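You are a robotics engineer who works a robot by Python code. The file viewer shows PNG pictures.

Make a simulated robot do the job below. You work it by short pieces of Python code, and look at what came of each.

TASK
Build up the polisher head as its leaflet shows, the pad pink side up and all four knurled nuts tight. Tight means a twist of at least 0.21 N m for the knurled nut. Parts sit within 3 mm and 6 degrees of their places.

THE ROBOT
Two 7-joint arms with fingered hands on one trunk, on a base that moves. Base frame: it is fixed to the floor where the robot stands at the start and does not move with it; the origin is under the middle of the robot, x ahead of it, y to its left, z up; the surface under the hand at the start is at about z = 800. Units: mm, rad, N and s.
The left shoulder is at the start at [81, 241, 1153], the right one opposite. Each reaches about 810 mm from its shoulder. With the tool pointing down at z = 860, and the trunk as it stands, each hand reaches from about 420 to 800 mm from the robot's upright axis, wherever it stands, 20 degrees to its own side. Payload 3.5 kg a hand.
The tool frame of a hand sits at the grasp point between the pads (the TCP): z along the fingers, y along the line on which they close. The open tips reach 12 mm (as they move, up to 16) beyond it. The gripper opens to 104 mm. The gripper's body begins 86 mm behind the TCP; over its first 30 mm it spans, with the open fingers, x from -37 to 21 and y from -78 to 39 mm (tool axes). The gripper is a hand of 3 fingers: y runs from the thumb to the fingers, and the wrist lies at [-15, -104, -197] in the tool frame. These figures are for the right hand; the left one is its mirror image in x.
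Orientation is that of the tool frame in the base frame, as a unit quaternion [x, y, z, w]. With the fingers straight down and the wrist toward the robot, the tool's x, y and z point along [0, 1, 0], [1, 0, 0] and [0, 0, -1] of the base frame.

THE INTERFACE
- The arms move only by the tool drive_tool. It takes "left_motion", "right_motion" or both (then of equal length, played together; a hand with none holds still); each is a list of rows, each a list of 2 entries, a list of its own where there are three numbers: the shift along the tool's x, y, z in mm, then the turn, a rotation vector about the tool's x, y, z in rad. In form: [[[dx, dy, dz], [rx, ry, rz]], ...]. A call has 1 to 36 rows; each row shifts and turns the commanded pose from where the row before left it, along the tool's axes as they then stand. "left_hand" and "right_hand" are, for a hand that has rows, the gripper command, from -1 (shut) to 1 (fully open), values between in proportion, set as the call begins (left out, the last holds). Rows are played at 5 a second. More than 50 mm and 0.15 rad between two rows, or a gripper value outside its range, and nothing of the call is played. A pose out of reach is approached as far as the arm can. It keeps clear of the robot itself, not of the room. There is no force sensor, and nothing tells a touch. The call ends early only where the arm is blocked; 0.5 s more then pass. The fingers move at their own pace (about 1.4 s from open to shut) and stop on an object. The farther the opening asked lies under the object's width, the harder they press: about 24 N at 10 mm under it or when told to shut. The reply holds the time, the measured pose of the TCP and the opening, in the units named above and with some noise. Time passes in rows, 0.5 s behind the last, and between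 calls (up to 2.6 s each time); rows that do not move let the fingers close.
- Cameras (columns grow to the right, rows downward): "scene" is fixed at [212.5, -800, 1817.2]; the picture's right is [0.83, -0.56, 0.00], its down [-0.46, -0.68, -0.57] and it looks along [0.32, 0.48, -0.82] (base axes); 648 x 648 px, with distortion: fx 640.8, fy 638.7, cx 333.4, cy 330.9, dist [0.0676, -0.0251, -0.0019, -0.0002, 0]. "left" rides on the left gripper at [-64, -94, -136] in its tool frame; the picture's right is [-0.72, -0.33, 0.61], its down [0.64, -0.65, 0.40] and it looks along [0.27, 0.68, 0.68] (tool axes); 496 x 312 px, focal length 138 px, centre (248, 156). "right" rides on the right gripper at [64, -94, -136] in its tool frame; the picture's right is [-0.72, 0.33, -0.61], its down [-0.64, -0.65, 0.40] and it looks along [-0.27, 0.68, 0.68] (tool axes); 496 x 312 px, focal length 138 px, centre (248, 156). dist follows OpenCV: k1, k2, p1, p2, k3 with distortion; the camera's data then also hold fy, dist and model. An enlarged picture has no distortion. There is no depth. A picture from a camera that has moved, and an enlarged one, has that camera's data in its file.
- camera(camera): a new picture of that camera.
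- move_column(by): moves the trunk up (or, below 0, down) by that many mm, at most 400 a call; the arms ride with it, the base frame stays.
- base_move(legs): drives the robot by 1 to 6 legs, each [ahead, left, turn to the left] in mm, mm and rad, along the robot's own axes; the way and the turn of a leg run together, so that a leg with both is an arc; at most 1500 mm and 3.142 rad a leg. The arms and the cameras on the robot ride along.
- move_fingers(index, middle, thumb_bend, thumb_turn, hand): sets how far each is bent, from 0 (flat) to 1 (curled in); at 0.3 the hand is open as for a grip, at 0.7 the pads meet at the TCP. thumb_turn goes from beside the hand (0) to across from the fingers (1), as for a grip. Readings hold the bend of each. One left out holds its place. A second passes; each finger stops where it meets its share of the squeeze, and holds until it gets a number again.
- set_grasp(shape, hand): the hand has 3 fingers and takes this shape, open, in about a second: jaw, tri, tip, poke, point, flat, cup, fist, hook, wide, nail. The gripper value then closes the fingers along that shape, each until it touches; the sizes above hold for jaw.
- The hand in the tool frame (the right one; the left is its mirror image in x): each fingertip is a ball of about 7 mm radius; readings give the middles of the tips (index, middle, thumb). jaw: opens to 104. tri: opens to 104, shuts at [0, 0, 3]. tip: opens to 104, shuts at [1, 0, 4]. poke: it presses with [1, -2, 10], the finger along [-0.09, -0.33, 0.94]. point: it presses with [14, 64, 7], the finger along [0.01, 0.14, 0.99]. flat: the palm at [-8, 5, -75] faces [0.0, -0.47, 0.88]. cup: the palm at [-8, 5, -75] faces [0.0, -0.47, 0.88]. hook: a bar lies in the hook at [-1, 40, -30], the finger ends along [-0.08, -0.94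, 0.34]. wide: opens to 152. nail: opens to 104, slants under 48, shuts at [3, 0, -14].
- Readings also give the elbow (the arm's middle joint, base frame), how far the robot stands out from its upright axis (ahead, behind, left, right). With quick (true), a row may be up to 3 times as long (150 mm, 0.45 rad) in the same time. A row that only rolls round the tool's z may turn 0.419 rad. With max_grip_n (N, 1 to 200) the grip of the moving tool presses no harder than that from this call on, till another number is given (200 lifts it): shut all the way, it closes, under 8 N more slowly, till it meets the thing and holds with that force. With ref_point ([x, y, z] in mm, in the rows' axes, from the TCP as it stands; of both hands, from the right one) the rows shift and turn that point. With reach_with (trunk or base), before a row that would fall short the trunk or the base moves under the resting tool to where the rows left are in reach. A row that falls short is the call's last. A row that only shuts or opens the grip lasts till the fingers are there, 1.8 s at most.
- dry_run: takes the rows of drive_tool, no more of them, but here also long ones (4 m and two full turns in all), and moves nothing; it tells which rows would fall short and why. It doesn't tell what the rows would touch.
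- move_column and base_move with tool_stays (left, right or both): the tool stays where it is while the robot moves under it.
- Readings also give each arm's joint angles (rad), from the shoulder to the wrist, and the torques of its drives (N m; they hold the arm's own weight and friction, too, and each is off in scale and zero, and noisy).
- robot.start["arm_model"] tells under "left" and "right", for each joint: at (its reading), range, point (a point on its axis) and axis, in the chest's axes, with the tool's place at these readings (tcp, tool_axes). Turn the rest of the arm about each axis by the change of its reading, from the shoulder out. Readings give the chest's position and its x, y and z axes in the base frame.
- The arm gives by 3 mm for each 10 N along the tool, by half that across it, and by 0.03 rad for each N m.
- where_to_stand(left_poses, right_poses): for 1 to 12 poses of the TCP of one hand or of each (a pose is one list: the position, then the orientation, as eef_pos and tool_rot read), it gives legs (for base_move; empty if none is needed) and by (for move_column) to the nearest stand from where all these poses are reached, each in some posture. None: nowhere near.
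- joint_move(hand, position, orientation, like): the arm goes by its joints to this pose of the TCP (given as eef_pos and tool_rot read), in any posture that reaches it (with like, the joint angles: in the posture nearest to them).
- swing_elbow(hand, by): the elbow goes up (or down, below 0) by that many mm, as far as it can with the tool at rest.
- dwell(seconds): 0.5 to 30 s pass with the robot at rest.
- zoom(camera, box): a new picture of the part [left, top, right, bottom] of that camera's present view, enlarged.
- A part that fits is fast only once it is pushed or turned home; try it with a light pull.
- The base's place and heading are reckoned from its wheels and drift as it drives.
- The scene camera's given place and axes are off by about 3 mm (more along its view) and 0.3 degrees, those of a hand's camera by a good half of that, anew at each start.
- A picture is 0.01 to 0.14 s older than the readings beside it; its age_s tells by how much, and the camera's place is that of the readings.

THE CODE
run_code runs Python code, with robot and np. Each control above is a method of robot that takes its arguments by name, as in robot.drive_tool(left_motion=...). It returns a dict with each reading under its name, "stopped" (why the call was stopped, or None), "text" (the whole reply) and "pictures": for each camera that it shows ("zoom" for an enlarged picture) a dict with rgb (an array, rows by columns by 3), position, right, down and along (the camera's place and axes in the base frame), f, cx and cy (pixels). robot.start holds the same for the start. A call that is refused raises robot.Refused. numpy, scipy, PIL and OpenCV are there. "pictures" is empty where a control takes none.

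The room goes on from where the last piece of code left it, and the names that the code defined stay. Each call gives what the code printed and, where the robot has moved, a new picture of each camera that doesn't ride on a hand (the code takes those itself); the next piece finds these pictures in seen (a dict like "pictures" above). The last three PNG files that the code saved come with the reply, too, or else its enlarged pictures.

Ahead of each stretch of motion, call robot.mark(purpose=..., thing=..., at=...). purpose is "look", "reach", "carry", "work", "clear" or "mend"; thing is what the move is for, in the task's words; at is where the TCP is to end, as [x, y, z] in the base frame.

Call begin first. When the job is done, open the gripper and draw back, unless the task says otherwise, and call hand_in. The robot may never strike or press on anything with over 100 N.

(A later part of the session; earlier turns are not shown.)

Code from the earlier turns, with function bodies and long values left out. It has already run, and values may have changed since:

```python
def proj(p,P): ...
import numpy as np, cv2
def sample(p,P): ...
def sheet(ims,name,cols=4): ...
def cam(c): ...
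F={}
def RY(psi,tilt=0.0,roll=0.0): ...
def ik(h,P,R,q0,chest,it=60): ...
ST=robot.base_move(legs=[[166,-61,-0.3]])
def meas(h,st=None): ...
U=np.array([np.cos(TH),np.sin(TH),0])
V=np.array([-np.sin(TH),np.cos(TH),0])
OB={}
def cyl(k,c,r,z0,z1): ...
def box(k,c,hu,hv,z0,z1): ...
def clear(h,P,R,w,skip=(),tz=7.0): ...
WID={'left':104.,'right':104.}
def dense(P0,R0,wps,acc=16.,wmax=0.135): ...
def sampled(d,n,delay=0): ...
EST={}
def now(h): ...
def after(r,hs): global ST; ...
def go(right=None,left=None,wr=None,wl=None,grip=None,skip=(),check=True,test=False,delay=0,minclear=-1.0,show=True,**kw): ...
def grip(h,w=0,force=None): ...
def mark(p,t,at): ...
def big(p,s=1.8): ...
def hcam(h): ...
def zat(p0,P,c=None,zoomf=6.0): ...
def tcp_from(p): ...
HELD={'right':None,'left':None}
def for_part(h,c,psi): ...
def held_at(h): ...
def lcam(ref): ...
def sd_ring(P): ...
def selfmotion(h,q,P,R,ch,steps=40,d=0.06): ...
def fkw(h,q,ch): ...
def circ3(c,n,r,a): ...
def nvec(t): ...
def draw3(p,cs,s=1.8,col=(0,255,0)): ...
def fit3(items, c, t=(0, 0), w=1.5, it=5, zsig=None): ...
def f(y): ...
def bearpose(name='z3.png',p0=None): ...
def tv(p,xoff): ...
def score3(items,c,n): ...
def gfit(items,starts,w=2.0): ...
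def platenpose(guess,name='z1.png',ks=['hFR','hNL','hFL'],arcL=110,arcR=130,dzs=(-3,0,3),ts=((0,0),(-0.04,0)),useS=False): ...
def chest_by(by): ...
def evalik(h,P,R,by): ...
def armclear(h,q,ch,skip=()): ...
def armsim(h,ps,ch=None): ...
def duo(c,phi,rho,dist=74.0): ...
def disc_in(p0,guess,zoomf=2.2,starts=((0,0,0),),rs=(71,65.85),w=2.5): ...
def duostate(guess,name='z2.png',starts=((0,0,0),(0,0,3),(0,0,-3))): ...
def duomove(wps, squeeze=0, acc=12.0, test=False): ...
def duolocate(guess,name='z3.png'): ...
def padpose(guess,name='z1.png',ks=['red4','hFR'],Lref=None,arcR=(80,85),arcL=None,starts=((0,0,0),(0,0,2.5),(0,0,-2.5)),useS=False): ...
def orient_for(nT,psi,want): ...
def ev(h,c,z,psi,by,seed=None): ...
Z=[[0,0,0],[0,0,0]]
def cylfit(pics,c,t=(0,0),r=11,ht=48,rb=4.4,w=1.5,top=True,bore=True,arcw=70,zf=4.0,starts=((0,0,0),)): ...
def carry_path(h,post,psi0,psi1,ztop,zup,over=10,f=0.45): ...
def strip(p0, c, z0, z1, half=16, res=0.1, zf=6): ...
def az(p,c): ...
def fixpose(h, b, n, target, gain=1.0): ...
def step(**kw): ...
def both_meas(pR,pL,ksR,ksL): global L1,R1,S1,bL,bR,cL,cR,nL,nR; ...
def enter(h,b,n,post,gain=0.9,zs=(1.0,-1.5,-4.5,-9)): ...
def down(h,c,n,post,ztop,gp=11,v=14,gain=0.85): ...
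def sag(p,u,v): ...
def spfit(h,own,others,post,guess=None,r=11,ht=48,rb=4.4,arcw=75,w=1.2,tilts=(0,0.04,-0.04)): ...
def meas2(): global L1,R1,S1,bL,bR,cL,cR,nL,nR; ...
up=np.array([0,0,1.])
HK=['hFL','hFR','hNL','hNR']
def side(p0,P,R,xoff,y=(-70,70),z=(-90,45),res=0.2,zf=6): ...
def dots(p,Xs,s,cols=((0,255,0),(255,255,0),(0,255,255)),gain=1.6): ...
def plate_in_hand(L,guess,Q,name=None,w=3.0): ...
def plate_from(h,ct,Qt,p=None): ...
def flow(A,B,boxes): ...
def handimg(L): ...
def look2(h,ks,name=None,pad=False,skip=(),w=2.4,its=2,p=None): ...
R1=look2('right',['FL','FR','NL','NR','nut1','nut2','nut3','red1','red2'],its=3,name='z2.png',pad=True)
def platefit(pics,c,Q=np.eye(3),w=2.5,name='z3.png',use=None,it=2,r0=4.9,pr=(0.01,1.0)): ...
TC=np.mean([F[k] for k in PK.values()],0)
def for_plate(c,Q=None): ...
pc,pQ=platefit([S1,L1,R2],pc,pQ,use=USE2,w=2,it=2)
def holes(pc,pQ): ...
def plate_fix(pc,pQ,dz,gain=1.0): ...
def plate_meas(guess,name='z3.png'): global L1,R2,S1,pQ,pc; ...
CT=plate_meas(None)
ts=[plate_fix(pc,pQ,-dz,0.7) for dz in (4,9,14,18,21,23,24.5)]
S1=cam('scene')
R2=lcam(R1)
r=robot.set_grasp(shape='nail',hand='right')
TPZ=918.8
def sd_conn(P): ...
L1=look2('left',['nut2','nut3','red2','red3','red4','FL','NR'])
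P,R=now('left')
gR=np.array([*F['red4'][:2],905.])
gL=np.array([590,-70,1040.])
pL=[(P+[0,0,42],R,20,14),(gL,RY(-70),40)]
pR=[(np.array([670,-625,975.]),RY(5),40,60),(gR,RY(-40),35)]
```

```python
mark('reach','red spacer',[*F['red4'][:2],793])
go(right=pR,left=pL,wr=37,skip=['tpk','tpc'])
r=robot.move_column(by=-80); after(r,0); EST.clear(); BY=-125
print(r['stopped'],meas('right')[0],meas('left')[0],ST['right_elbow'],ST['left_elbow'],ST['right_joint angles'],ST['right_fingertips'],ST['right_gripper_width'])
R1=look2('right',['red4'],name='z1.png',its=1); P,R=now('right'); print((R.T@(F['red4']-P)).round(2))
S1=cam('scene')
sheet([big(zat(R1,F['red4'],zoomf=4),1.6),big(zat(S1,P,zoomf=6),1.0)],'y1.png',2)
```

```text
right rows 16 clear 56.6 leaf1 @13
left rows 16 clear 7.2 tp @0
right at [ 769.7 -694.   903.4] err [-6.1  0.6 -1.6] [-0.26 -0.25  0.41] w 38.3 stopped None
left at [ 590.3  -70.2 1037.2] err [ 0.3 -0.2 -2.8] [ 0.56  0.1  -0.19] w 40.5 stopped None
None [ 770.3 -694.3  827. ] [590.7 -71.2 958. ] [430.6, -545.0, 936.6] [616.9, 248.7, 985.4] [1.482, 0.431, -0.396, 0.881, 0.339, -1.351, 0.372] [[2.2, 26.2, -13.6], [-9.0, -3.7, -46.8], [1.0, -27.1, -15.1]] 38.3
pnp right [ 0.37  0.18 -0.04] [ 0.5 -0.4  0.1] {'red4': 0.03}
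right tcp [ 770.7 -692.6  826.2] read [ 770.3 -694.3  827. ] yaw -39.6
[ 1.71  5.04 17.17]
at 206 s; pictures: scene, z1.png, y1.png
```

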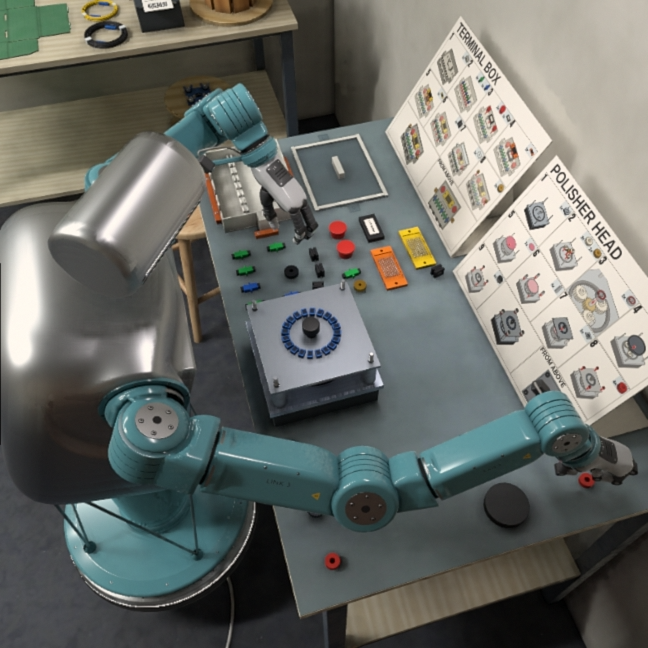

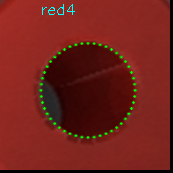

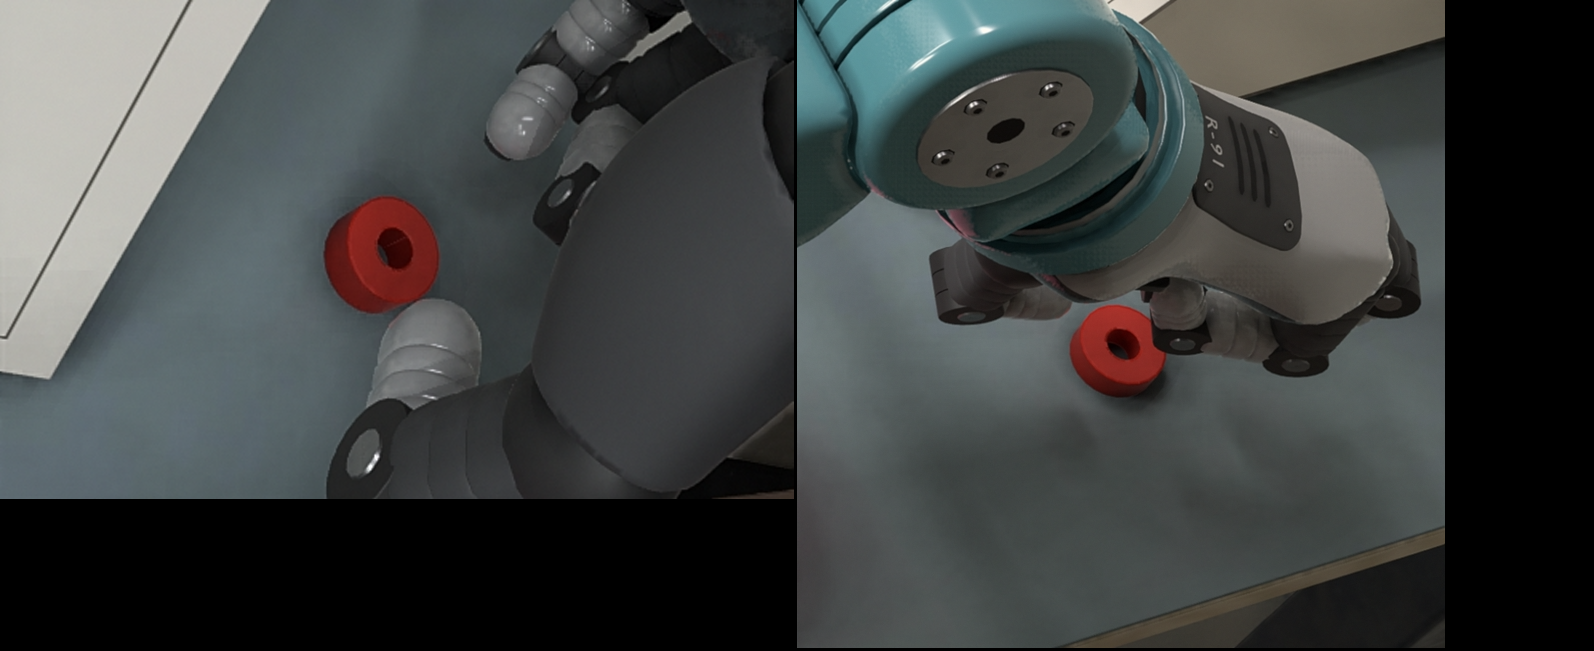

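```python
NP=np.array([1.4,-0.6])
def nail_pose(c,psi,z):
    R=RY(psi); return np.array([c[0],c[1],z])-R[:,0]*NP[0]-R[:,1]*NP[1],R
g=nail_pose(F['red4'],-40,798)
mark('reach','red spacer',g[0]-[0,0,5])
go(right=[(g[0]+[0,0,20],g[1],10,5),g+(10,)],check=False)
def red_in_tool(p0,guess,r=11.5,rb=4.43,ht=10,w=2.0,zf=5,starts=((0,0,0),)):
    p=zat(p0,guess,zoomf=zf); items=[(p,rb,0,None),(p,r,0,None),(p,r,-ht,(az(p,guess),70))]
    c,n,e=gfit(items,[(guess+np.array(s),(0,0)) for s in starts],w=w); P,R=tcp_from(p0)
    print('red',c.round(2),'n',n.round(3),'e %.2f'%e,'in tool',(R.T@(c-P)).round(2))
    return c,n,draw3(p,[(c,n,r),(c,n,rb),(c-ht*n,n,r)],s=1.6)
R1=look2('right',['red4'],its=1); P,R=now('right'); print((R.T@(F['red4']-P)).round(2))
c,n,im=red_in_tool(R1,F['red4']); sheet([im],'y1.png',1)
```

```text
right at [ 775.8 -697.7  796. ] err [ 0.4 -1.7 -2. ] [ 0.21  0.35 -0.1 ] w 38.3 stopped None
pnp right [-0.46  0.07 -0.17] [-0.7 -0.1  0. ] {'red4': 0.04}
right tcp [ 775.3 -696.7  795.4] read [ 775.8 -697.7  796. ] yaw -40.2
[  2.01  -1.1  -13.65]
red [ 776.31 -695.82  807.55] n [-0.005  0.009  1.   ] e 0.03 in tool [  1.35   0.08 -12.12]
at 207 s; pictures: scene, y1.png
```

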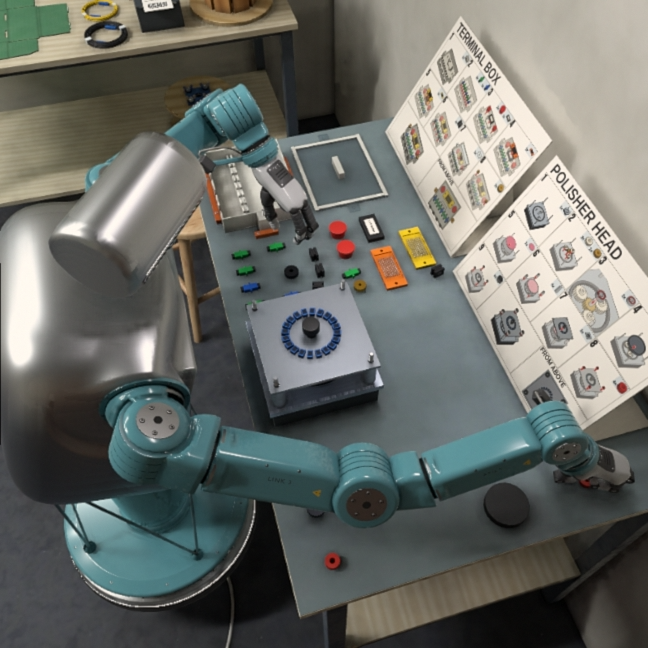

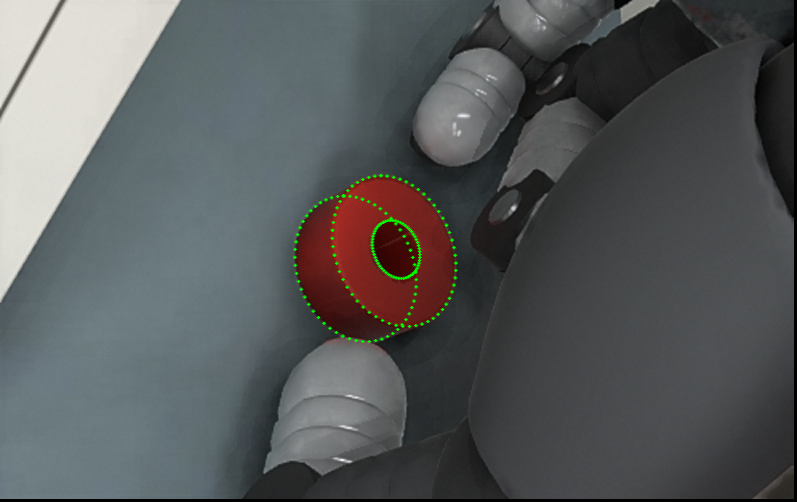

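```python
def dzrow(z,x=0,y=0): return [[float(x),float(y),float(z)],[0,0,0]]
def nail_pick(k,kt,lift=(3,6,8)):
    # kt: top centre of the ring in the tool frame
    r=robot.drive_tool(right_motion=[dzrow(kt[2]+16.3,0.8*(kt[0]-NP[0]),0.8*(kt[1]-NP[1]))]); after(r,0); print('down',meas('right')[0])
    r=robot.drive_tool(right_motion=[Z],right_hand=-1,max_grip_n=5); after(r,0); print(ST['right_fingertips'],ST['right_gripper_width'])
    r=robot.drive_tool(right_motion=[dzrow(-z) for z in lift]); after(r,0); EST.pop('right',None); print('up',meas('right')[0],ST['right_fingertips'],ST['right_gripper_width'])
    p0=hcam('right'); P,R=tcp_from(p0); EST['right']=(P,R)
    c,n,im=red_in_tool(p0,P+R@np.array([NP[0],NP[1],-16]),w=2.5,starts=((0,0,0),(0,0,2),(0,0,-2))); sheet([im],'y1.png',1)
    HELD['right']=dict(k=k,c=R.T@(c-P),r=11.5,h=10,n=R.T@n); OB.pop(k,None); return c,n
mark('reach','red spacer',[*F['red4'][:2],793])
c,n=nail_pick('red4',np.array([1.7,-0.5,-13.1]))
```

```text
down [ 775.9 -697.   793.1]
[[2.5, 14.3, -13.6], [-9.1, -3.2, -53.9], [2.4, -18.6, -15.0]] 18.6
up [ 776.6 -699.1  809.7] [[3.6, 14.7, -12.9], [-9.1, -3.2, -53.9], [3.0, -18.3, -14.5]] 18.7
red [ 776.73 -696.83  824.4 ] n [ 0.059 -0.024  0.998] e 0.08 in tool [  1.03   0.37 -14.98]
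at 211 s; pictures: scene, y1.png
```

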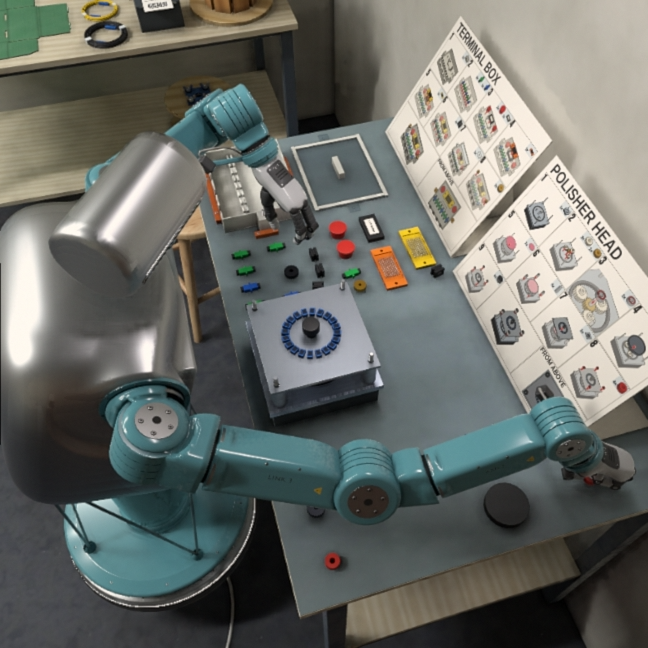

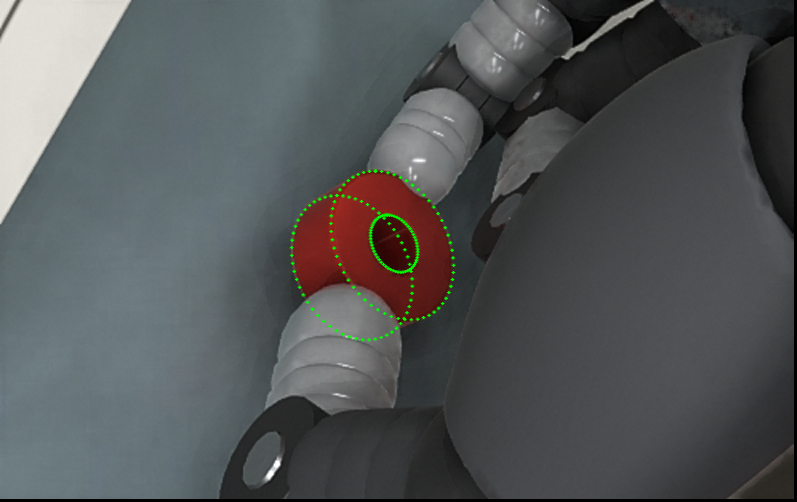

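```python
def sweep(h,c,z,ch,psi0,step=15,lim=(-200,330)):
    seed=np.array([0.5,0.9,-0.5,1.9,1.5,-1.3,-0.5]); sg=1 if h=='right' else -1
    r=ik(h,np.array([c[0],c[1],z]),RY(psi0),seed,ch,it=120)
    if r[1]>1.5: return None
    out={psi0:r}
    for s in (step,-step):
        q=r[0]; p=psi0+s
        while lim[0]<=p*sg<=lim[1]:
            rr=ik(h,np.array([c[0],c[1],z]),RY(p),q,ch,it=30)
            if rr[1]>1.5 or rr[2]<0.04 or np.abs(rr[0]-q).max()>0.9: break
            out[p]=rr; q=rr[0]; p+=s
    return out
for by in (105,200,300):
    ch=chest_by(by); s='by %d: '%by
    for h,k,p0 in (('right','FR',60),('right','NR',105),('right','FL',60),('right','NL',90),('left','FL',-75),('left','NL',-120),('left','FR',-75),('left','NR',-120)):
        o=sweep(h,F[k],945,ch,p0); s+='%s %s %s; '%(h[0],k,(min(o),max(o)) if o else None)
    print(s)
    for h,k,z in (('right','red1',793),('right','red2',793),('right','red3',793),('right','nut1',813),('right','nut2',813),('right','nut3',813),('left','nut4',813)):
        qr=np.array([0.5,0.9,-0.5,1.9,1.5,-1.3,-0.5]); ql=qr
        print('   ',k,' '.join('%d:%s'%(p,ev(h,F[k],z,p,by)) for p in (range(-20,141,20) if h=='right' else range(-120,41,20))))
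```

```text
by 105: r FR (-120, 195); r NR (45, 255); r FL (-105, 135); r NL (-60, 255); l FL (-180, 90); l NL (-285, 30); l FR (-120, 0); l NR (-180, -15); 
    red1 -20:0.58 0:0.64 20:0.74 40:0.88 60:0.89 80:0.68 100:0.50 120:0.36 140:0.26
    red2 -20:0.63 0:0.71 20:0.84 40:0.99 60:0.83 80:0.62 100:0.44 120:0.31 140:0.24
    red3 -20:0.53 0:0.63 20:0.76 40:0.90 60:0.90 80:0.65 100:0.47 120:0.35 140:0.27
    nut1 -20:0.25 0:0.27 20:0.33 40:0.42 60:0.53 80:0.65 100:0.65 120:0.48 140:0.35
    nut2 -20:0.22 0:0.27 20:0.34 40:0.44 60:0.56 80:0.67 100:0.64 120:0.47 140:0.34
    nut3 -20:0.33 0:0.39 20:0.50 40:0.62 60:0.74 80:0.76 100:0.55 120:0.40 140:0.29
    nut4 -120:0.69 -100:0.87 -80:0.75 -60:0.63 -40:0.55 -20:0.53 0:0.56 20:0.41 40:0.24
by 200: r FR (-120, 120); r NR (-90, 240); r FL (-75, 90); r NL (-60, 225); l FL (-135, 60); l NL (-270, 30); l FR (-90, -15); l NR (-165, -15); 
    red1 -20:0.82 0:0.96 20:1.03 40:1.00 60:0.86 80:0.52 100:X15 120:X34 140:X46
    red2 -20:0.93 0:1.06 20:1.08 40:0.94 60:0.65 80:X9 100:X36 120:X49 140:X52
    red3 -20:0.87 0:0.97 20:1.06 40:1.09 60:0.85 80:0.65 100:0.41 120:X3 140:X9
    nut1 -20:0.66 0:0.68 20:0.74 40:0.84 60:0.96 80:0.92 100:0.72 120:0.56 140:0.45
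    nut2 -20:0.64 0:0.68 20:0.75 40:0.86 60:0.98 80:0.89 100:0.69 120:0.54 140:0.44
    nut3 -20:0.74 0:0.80 20:0.91 40:1.04 60:1.01 80:0.78 100:0.60 120:0.48 140:0.40
    nut4 -120:0.77 -100:0.86 -80:0.91 -60:0.91 -40:0.83 -20:0.71 0:0.58 20:0.47 40:0.36
by 300: r FR (-105, 75); r NR (-135, 225); r FL (-45, 60); r NL (-75, 165); l FL (-105, 30); l NL (-240, 60); l FR None; l NR (-135, -15); 
    red1 -20:0.61 0:0.72 20:0.46 40:X31 60:X45 80:X70 100:X91 120:X108 140:X117
    red2 -20:0.73 0:0.57 20:X10 40:X35 60:X63 80:X86 100:X105 120:X118 140:X143
    red3 -20:0.93 0:0.78 20:0.48 40:X21 60:X50 80:X60 100:X74 120:X84 140:X157
    nut1 -20:0.55 0:0.74 20:0.90 40:0.93 60:0.87 80:0.78 100:0.51 120:X7 140:X20
    nut2 -20:0.65 0:0.86 20:1.03 40:0.99 60:0.94 80:0.75 100:0.51 120:X4 140:X12
    nut3 -20:0.76 0:0.97 20:1.01 40:0.86 60:0.60 80:X7 100:X30 120:X35 140:X40
    nut4 -120:X43 -100:X23 -80:0.53 -60:0.70 -40:0.64 -20:0.50 0:0.39 20:0.31 40:0.22
at 211 s; pictures: none, as the robot has not moved
```

```python
def level_pose(h,c,psi):
    Rn=orient_for(HELD[h]['n'],psi,up); return np.array(c,float)-Rn@HELD[h]['c'],Rn
WID['right']=23
c0=held_at('right'); c1=F['FR']+[0,0,10+4]
pR=[for_part('right',c0+[-20,15,90],-30)+(35,50),for_part('right',c1+[45,-70,26],15)+(40,40),level_pose('right',c1+[0,0,12],25)+(20,8),level_pose('right',c1,25)+(6,)]
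d=dense(*now('right'),pR); ps=sampled(d,int(np.ceil(d[0][-1]))); print(armsim('right',ps))
mark('carry','red spacer',pR[-1][0]-[0,0,20])
go(right=pR,skip=['FR','sFR','tp'])
print(ST['right_elbow'],ST['right_joint angles'],ST['right_fingertips'])
KS=['FL','FR','NL','NR','nut1','nut2','nut3','nut4','red1','red2','red3']
def ringfit(h,own,others,post,r=11.5,ht=10,rb=4.43,w=1.5,guess=None,name='y1.png',topo=True,n0=None):
    c=held_at(h) if guess is None else guess
    p=zat(own,c,zoomf=5); items=[(p,r,0,None),(p,rb,0,None),(p,r,-ht,(az(p,c),70))]; ps=[p]
    for q0 in others:
        q=zat(q0,c,zoomf=6); ps.append(q); items+=[(q,r,-ht,(az(q,c),70))]+([(q,rb,0,None),(q,r,0,None)] if topo else [])
    c,n,e=gfit(items,[(c+np.array(s),(0,0)) for s in ((0,0,0),(0,0,1.5),(0,0,-1.5))],w=w); b=c-ht*n; P,R=now(h)
    print(h,'top',c.round(2),'n',n.round(3),'e %.2f'%e,'bottom-post',(b-F[post]).round(2),'in tool',(R.T@(c-P)).round(2))
    ims=[]
    for q in ps:
        s=3.0 if q['cam']=='scene' else 2.4; I=draw3(q,[(c,n,r),(c,n,rb),(b,n,r)],s=s); u=(proj(q,b)[0]*s).astype(int); I=np.pad(I,((300,300),(300,300),(0,0))); ims.append(I[u[1]:u[1]+600,u[0]:u[0]+600])
    sheet(ims,name,3); HELD[h]['c']=R.T@(c-P); HELD[h]['n']=R.T@n
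    return c,n,b
L1=look2('left',[k for k in KS if k!='FR'],name='z2.png'); R1=look2('right',[k for k in KS if k!='FR'],name='z1.png'); S1=cam('scene')
c,n,b=ringfit('right',R1,[L1,S1],'FR')
```

```text
((np.float64(36.42142821818122), 'red3'), array([ 1.29,  0.54, -0.35,  2.28,  1.24, -1.95,  0.44]))
right rows 17 clear 42.8 platen @16
right at [ 572.9 -369.4  940.6] err [ 2.  -1.2 -1.4] [-0.04 -0.04  0.32] w 18.4 stopped None
[360.8, -609.9, 944.0] [1.426, 0.756, -0.569, 2.265, 1.349, -1.688, 0.494] [[3.1, 14.9, -14.1], [-9.1, -3.2, -53.9], [2.7, -19.4, -15.3]]
pnp left [ 0.29  0.2  -0.14] [ 0.6  0.3 -0.1] {'FL': 0.12, 'NL': 0.12, 'NR': 0.09, 'nut4': 0.07, 'red3': 0.02}
left tcp [592.2 -70.2 958.3] read [591.5 -71.2 957.3] yaw -70.0
pnp right [-0.39 -0.25  0.23] [-0.3  0.2  0.3] {'FL': 0.03, 'NL': 0.09, 'nut4': 0.05}
right tcp [ 572.5 -368.8  940.5] read [ 572.9 -369.4  940.6] yaw 25.3
right top [ 570.35 -368.25  957.11] n [-0.023 -0.039  0.999] e 0.11 bottom-post [ 0.38 -0.2   4.08] in tool [  1.74  -0.82 -16.62]
at 215 s; pictures: scene, z2.png, z1.png, y1.png
```

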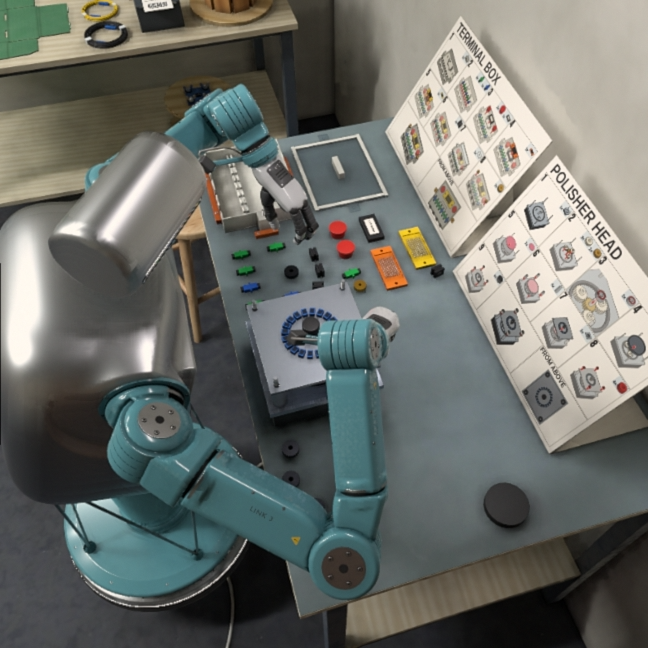

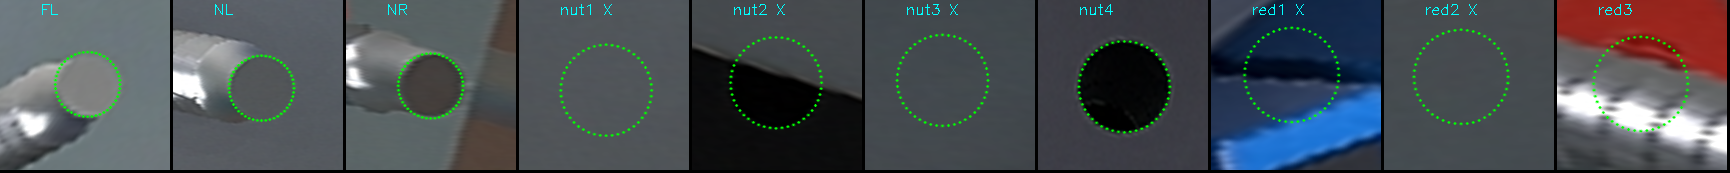

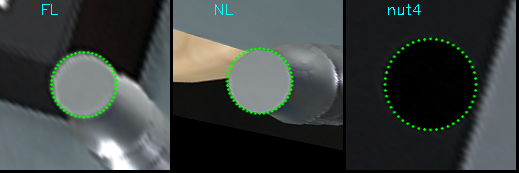

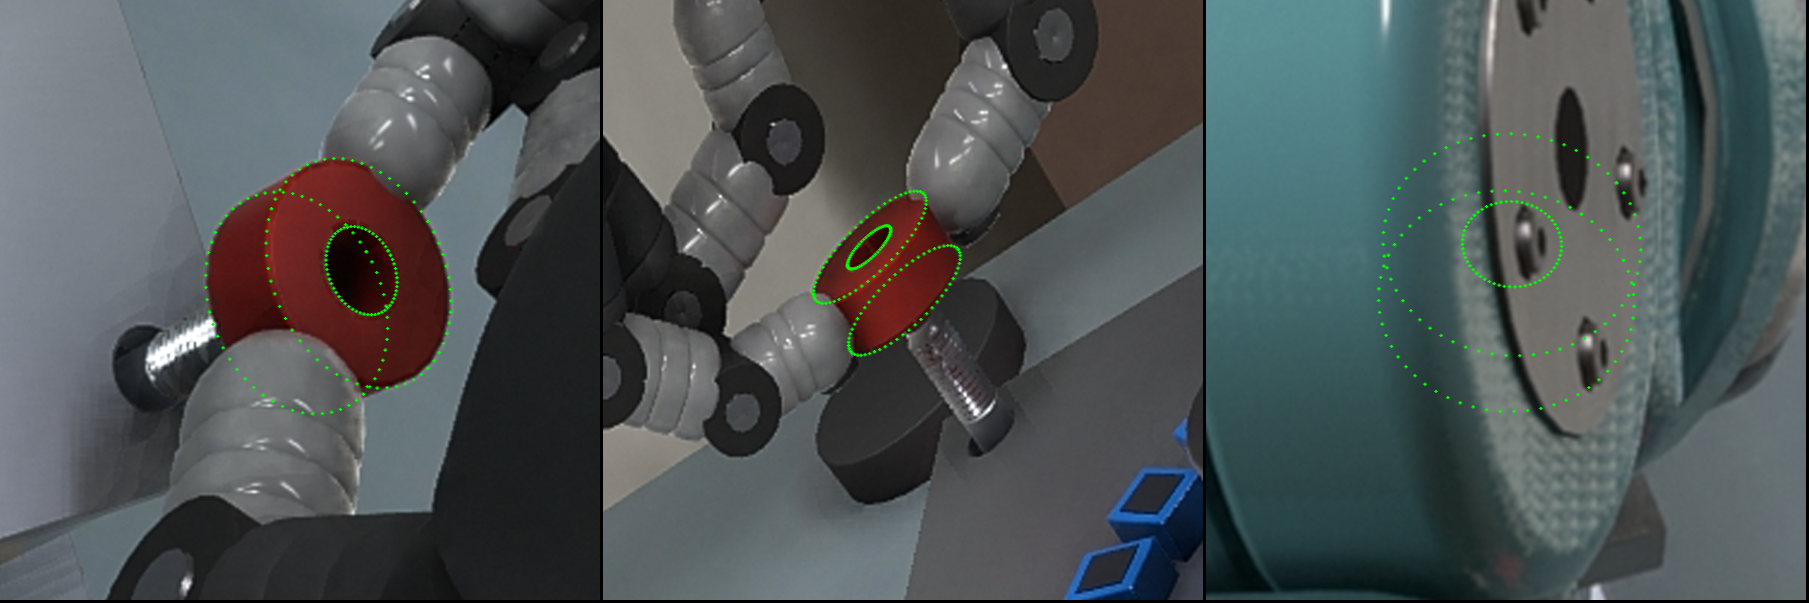

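```python
c,n,b=ringfit('right',R1,[L1],'FR',name='z3.png')
def ring_enter(h,b,n,post,zs=(1.5,-1,-4,-8)):
    return [fixpose(h,b,n,F[post]+[0,0,z],0.9) for z in zs]
c0=HELD['right']['c'].copy()
ts=ring_enter('right',b,n,'FR'); mark('carry','red spacer',ts[-1][0]-[0,0,9]); step(right=ts)
L1=look2('left',['FL','NL','NR','nut4']); R1=look2('right',['FL','NL','NR','nut4']); c,n,b=ringfit('right',R1,[L1],'FR'); print('slip',(HELD['right']['c']-c0).round(2))
```

```text
right top [ 570.41 -368.23  957.08] n [-0.032 -0.034  0.999] e 0.09 bottom-post [ 0.52 -0.22  4.05] in tool [  1.74  -0.75 -16.58]
right at [ 571.5 -369.   927.9] err [-0.3 -0.1 -0.6] None
pnp left [ 0.47  0.39 -0.28] [ 1.2  0.6 -0.2] {'FL': 0.1, 'NL': 0.2, 'NR': 0.17, 'nut4': 0.03}
left tcp [592.1 -70.2 958.5] read [591.5 -71.3 957.3] yaw -70.0
pnp right [-0.02  0.01 -0.01] [ 0. -0. -0.] {'FL': 0.0}
right tcp [ 571.5 -368.4  927.1] read [ 571.5 -369.   927.9] yaw 25.3
right top [ 569.26 -367.15  944.54] n [0.012 0.003 1.   ] e 0.10 bottom-post [-1.06  0.49 -8.5 ] in tool [  2.13  -1.26 -17.41]
slip [ 0.39 -0.51 -0.82]
at 216 s; pictures: scene, z3.png, y1.png
```

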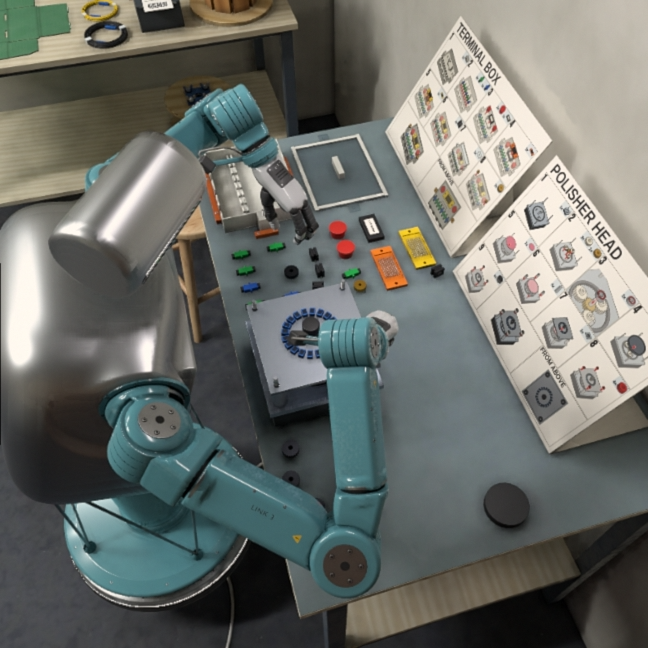

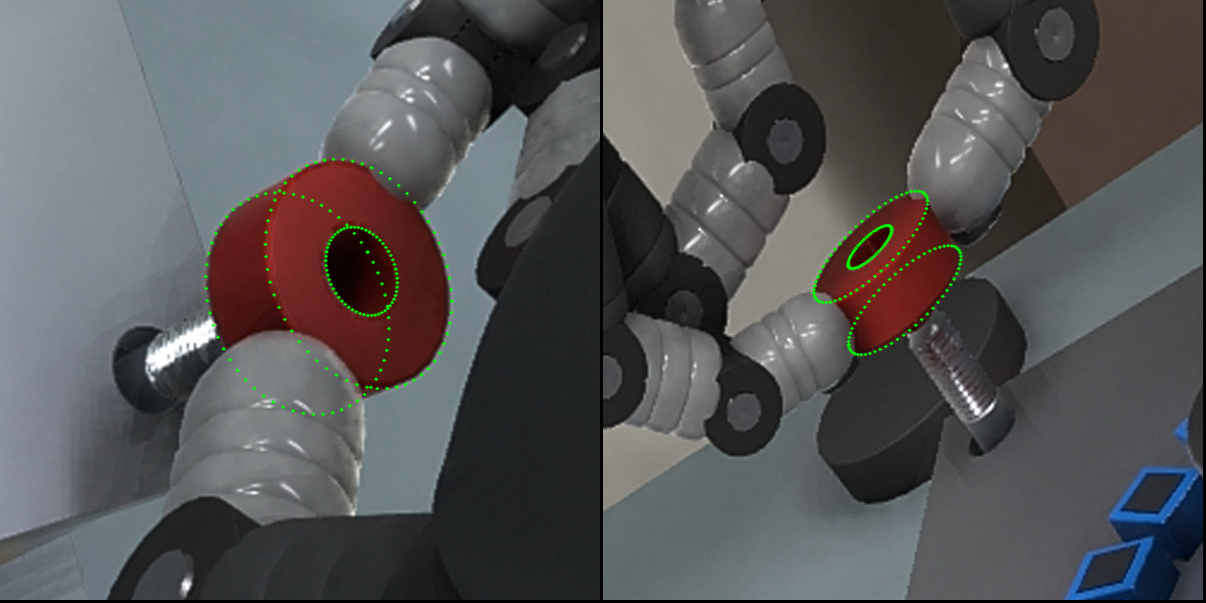

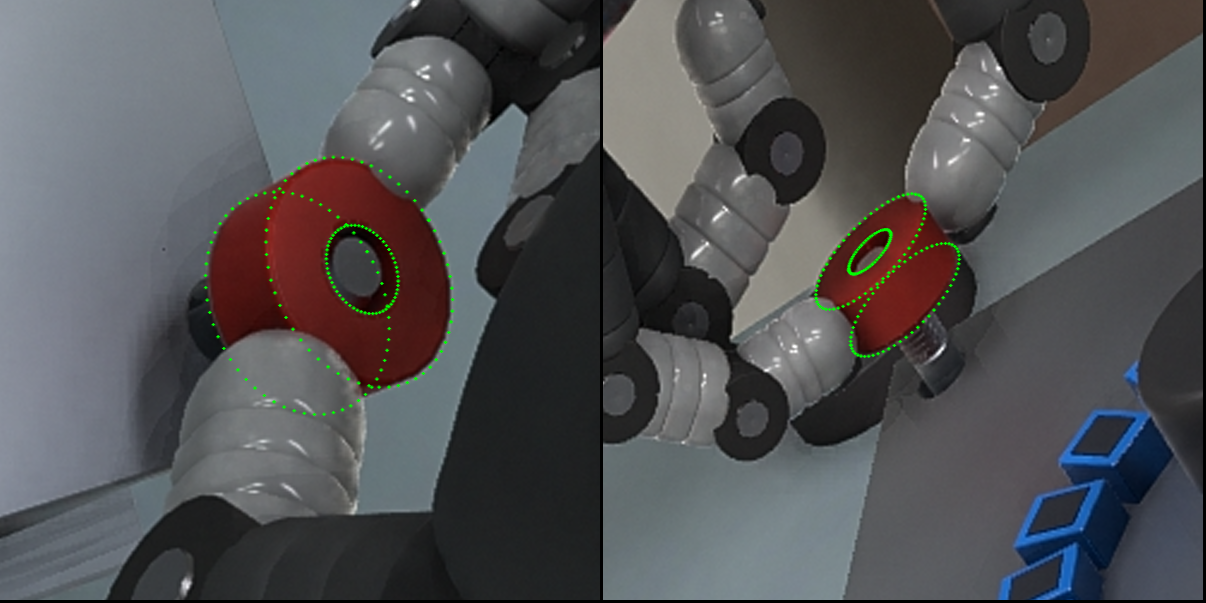

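```python
def ring_drop(post,b,zend=-19.5,w=37):
    P,R=now('right'); d=F[post]-b; dz=F[post][2]+zend-b[2]
    ts=[(P+[0.6*d[0],0.6*d[1],dz*f],R) for f in (0.45,0.85,1)]
    mark('carry','red spacer',ts[-1][0]); step(right=ts)
    mark('clear','red spacer',ts[-1][0]+[0,0,55]); grip('right',w); HELD['right']=None; EST.pop('right',None)
    cyl('r'+post,F[post],11.5,TPZ,TPZ+10)
ring_drop('FR',b)
P,R=now('right')
pR=[(P+[0,0,52],RY(25),25,16),(np.array([500,-450,970.]),RY(35),35)]
mark('reach','red spacer',[*F['red1'][:2],793])
go(right=pR,skip=['FR','sFR','tp','rFR'])
r=robot.move_column(by=275,tool_stays='both'); after(r,0); EST.clear(); BY=150
print(r['stopped'],r['text'][:200],meas('right')[0],meas('left')[0],ST['right_elbow'],ST['left_elbow'],ST['right_joint angles'],ST['left_joint angles'],ST['chest position'],chest_by(150)[0])
R1=look2('right',KS,name='z1.png'); L1=look2('left',KS); S1=cam('scene')
def ringcheck(pics,post,r=11.5,ht=10,z=None):
    c=np.array([*F[post][:2],z or TPZ+10]); items=[]; ps=[]
    for p0 in pics:
        q=zat(p0,c,zoomf=6); ps.append(q); items+=[(q,r,0,None),(q,r,-ht,(az(q,c),70))]
    c,n,e=gfit(items,[(c,(0,0)),(c+[0,0,2],(0,0))],w=1.5); print(post,'off',(c-F[post])[:2].round(2),'top z %.2f'%c[2],n.round(3),'e %.2f'%e); ims=[]
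    for q in ps:
        s=3.0 if q['cam']=='scene' else 2.4; I=draw3(q,[(c,n,r),(c-ht*n,n,r)],s=s); u=(proj(q,c)[0]*s).astype(int); I=np.pad(I,((200,200),(200,200),(0,0))); ims.append(I[u[1]:u[1]+400,u[0]:u[0]+400])
    return ims
sheet(ringcheck([R1,L1],'FR'),'y1.png',4)
```

```text
right at [ 571.4 -368.8  919.1] err [-0.7 -0.1  3. ] None
right w 36.3 [[2.7, 24.3, -14.3], [-9.7, -3.4, -47.6], [1.0, -27.1, -14.9]] [571.5, -369.0, 919.2] None
right rows 7 clear 37.9 platen @0
right at [ 500.  -449.7  969.3] err [ 0.   0.3 -0.7] [-0.31 -0.1  -0.54] w 36.5 stopped None
None clock: 225.3
left_eef_pos: [589.8, -70.5, 956.1]
left_tool_rot: [0.985, 0.173, -0.003, -0.004]
left_gripper_width: 40.5
left_shape: jaw
left_bend: [0.55, 0.55, 0.55, 1.0]
left_fingertips: [[-6.0, 27.0 [ 500.6 -448.8  967.5] [589.8 -70.5 956.1] [152.7, -590.3, 1158.1] [477.3, 291.6, 1152.9] [0.557, 0.998, -0.672, 1.916, 1.251, -1.028, -0.311] [0.77, 0.881, -1.045, 2.051, 0.972, -1.0, 0.105] [178.9, -93.4, 1304.2] [ 174.717499   -92.2998906 1306.5      ]
pnp right [ 0.1  -0.1  -0.06] [ 0.1 -0.4  0.3] {'FL': 0.01, 'FR': 0.05, 'NL': 0.09, 'NR': 0.01, 'nut1': 0.05, 'nut2': 0.09, 'nut3': 0.08, 'red1': 0.01, 'red2': 0.11}
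right tcp [ 500.3 -449.9  966.7] read [ 500.6 -448.8  967.5] yaw 35.0
pnp left [ 0.25  0.04 -0.21] [0.6 0.3 0.1] {'FL': 0.05, 'FR': 0.09, 'NL': 0.11, 'NR': 0.12, 'nut4': 0.03}
left tcp [591.7 -70.5 957.2] read [589.8 -70.5 956.1] yaw -70.1
FR off [ 0.63 -0.11] top z 930.21 [-0.004  0.009  1.   ] e 0.07
at 225 s; pictures: scene, z1.png, y1.png
```

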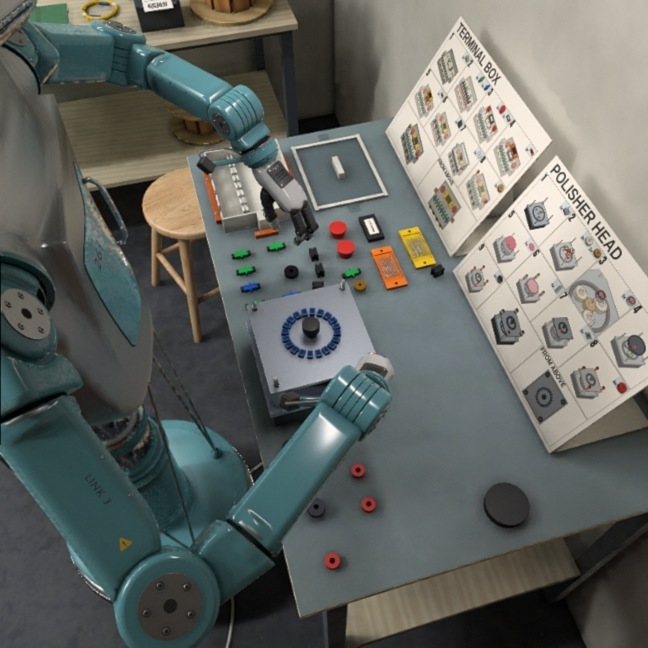

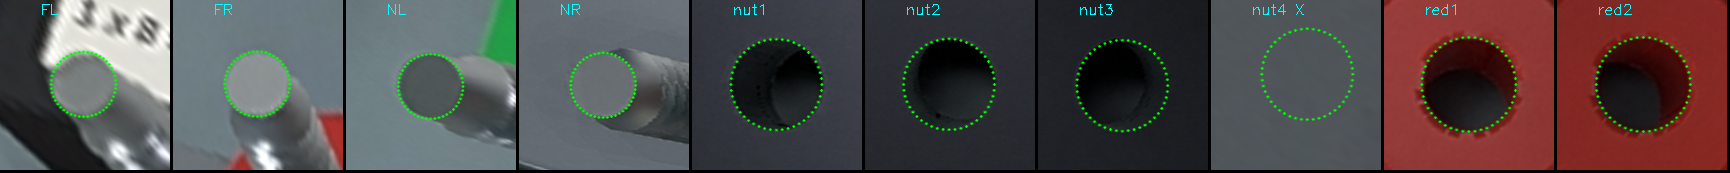

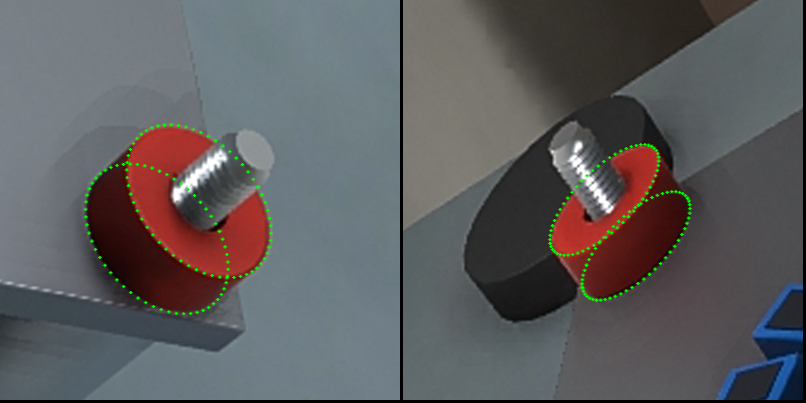

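```python
S1=cam('scene')
# plate's right side face seen from the right camera, resampled in its own plane
pz=zat(R1,TC-93*V+[0,0,-27],zoomf=3); ims=[]
for vv in (92,):
    us=np.arange(-100,100,0.125); zs=np.arange(935,900,-0.125)
    Q=np.array([TC[0],TC[1],0])-vv*V+us[None,:,None]*U+zs[:,None,None]*up
    I=np.clip(sample(pz,Q.reshape(-1,3)).reshape(len(zs),len(us),3)*1.3,0,255).astype(np.uint8).copy()
    for zz in (920.1,912.1): I[int((935-zz)/0.125),::10]=(0,255,0)
    ims.append(I)
sheet(ims,'y2.png',1)
TPZ=920.1; box('tp',TC,93,93,912,TPZ); cyl('rFR',F['FR'],11.5,TPZ,TPZ+10)
def red_reach(k,psi,via):
    g=nail_pose(F[k],psi,798.5); mark('reach','red spacer',g[0]-[0,0,5])
    print([clear('right',g[0]+[0,0,z],g[1],60,[k]) for z in (16,60,120)])
    go(right=via+[(g[0]+[0,0,40],g[1],40,25),g+(12,)],check=False)
    p0=look2('right',[x for x in KS if x in OB],its=2); P,R=now('right'); kt=R.T@(F[k]-P); print('in tool',kt.round(2),ST['right_elbow'])
    c,n,im=red_in_tool(p0,F[k]); sheet([im],'z3.png',1); return kt
kt=red_reach('red1',35,[])
```

```text
[(np.float64(17.158265468641336), 'red2'), (np.float64(45.15766853860881), 'red2'), (np.float64(72.98736011383062), 'tp')]
right at [ 474.3 -474.6  800.9] err [-0.4  1.7  2.4] [0.16 0.31 0.08] w 36.5 stopped None
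pnp right [-0.01 -0.06  0.02] [ 0.1 -0.1  0.1] {'nut1': 0.03, 'nut2': 0.01, 'nut3': 0.04, 'red1': 0.01, 'red2': 0.02}
right tcp [ 473.  -474.9  800.1] read [ 474.3 -474.6  800.9] yaw 35.0
in tool [-0.6  -0.1  -8.97] [141.5, -557.2, 1104.2]
red [ 474.18 -475.49  808.15] n [-0.009 -0.002  1.   ] e 0.03 in tool [-1.08  0.58 -8.04]
at 228 s; pictures: scene, y2.png, z3.png
```

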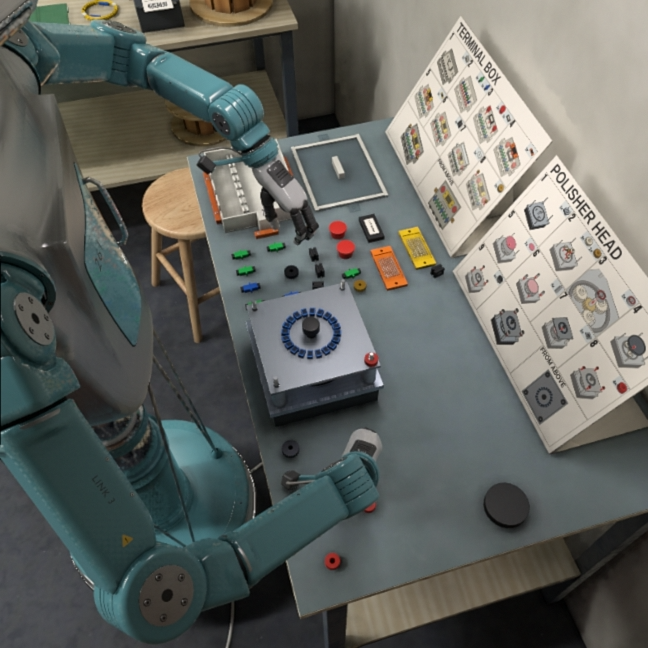

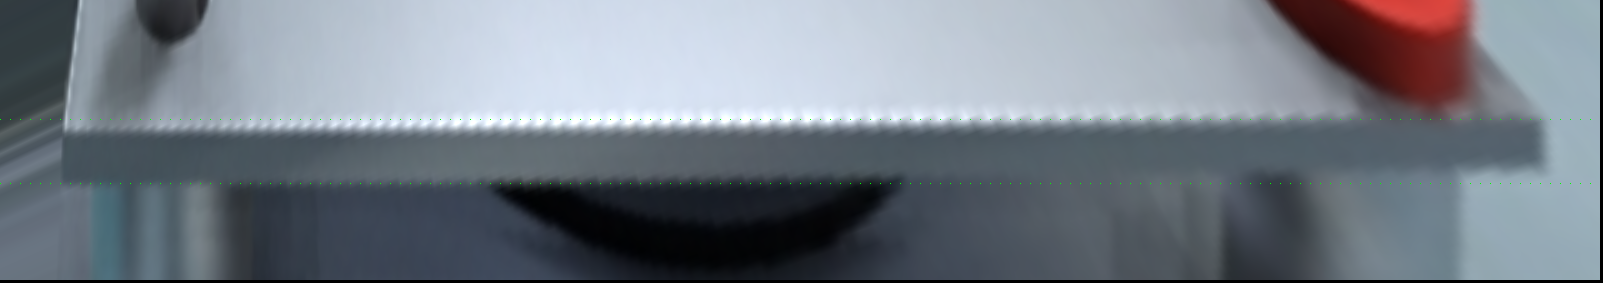

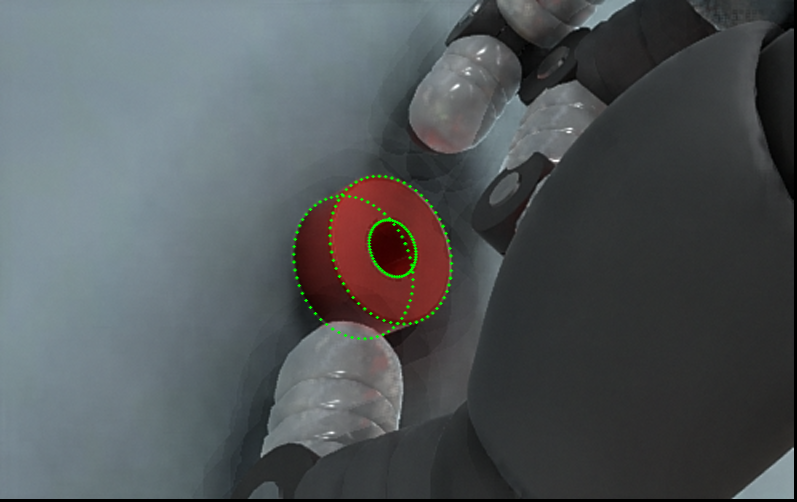

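```python
R1=look2('right',['nut1','nut2','nut3','red1','red2'],its=1); L1=look2('left',['FL','FR','NL','NR','nut4']); S1=cam('scene')
ims=[]
for p0,k in ((R1,'FR'),(L1,'FL'),(L1,'NL'),(S1,'FR'),(S1,'NR')):
    I,s,z,t,p=strip(p0,F[k],845,950,half=19,res=0.1,zf=6 if p0['cam']=='scene' else 4); I=np.clip(I*1.2,0,255).astype(np.uint8).copy()
    for zz,rr,col in ((864.1,11,(0,255,0)),(912.1,11,(255,255,0))):
        C=circ3(np.array([*F[k][:2],zz]),up,rr,np.radians(az(p,F[k])+np.arange(-90,91,10))); D=C-p['position']; nn=np.array([t[1],-t[0],0]); X=p['position']+D*(((F[k]-p['position'])@nn)/(D@nn))[:,None]
        for x in X: cv2.circle(I,(int(round(((x-F[k])@t+19)/0.1)),int(round((z[0]-x[2])/0.1))),1,col,-1)
    ims.append(I)
sheet(ims,'y1.png',5); sheet([big(R1),big(L1)],'y2.png',2)
```

```text
pnp right [-0.49 -0.59  0.05] [-0.5 -0.4 -0.1] {'nut1': 0.04, 'nut2': 0.03, 'nut3': 0.07, 'red1': 0.01, 'red2': 0.01}
right tcp [ 473.1 -474.9  800.1] read [ 474.3 -474.6  800.9] yaw 35.0
pnp left [ 0.04 -0.09  0.03] [ 0.1  0.2 -0.1] {'FL': 0.03, 'FR': 0.07, 'NL': 0.03, 'NR': 0.1, 'nut4': 0.04}
left tcp [592.2 -70.5 957.9] read [591.  -71.4 956.6] yaw -70.1
at 228 s; pictures: y1.png, y2.png
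```

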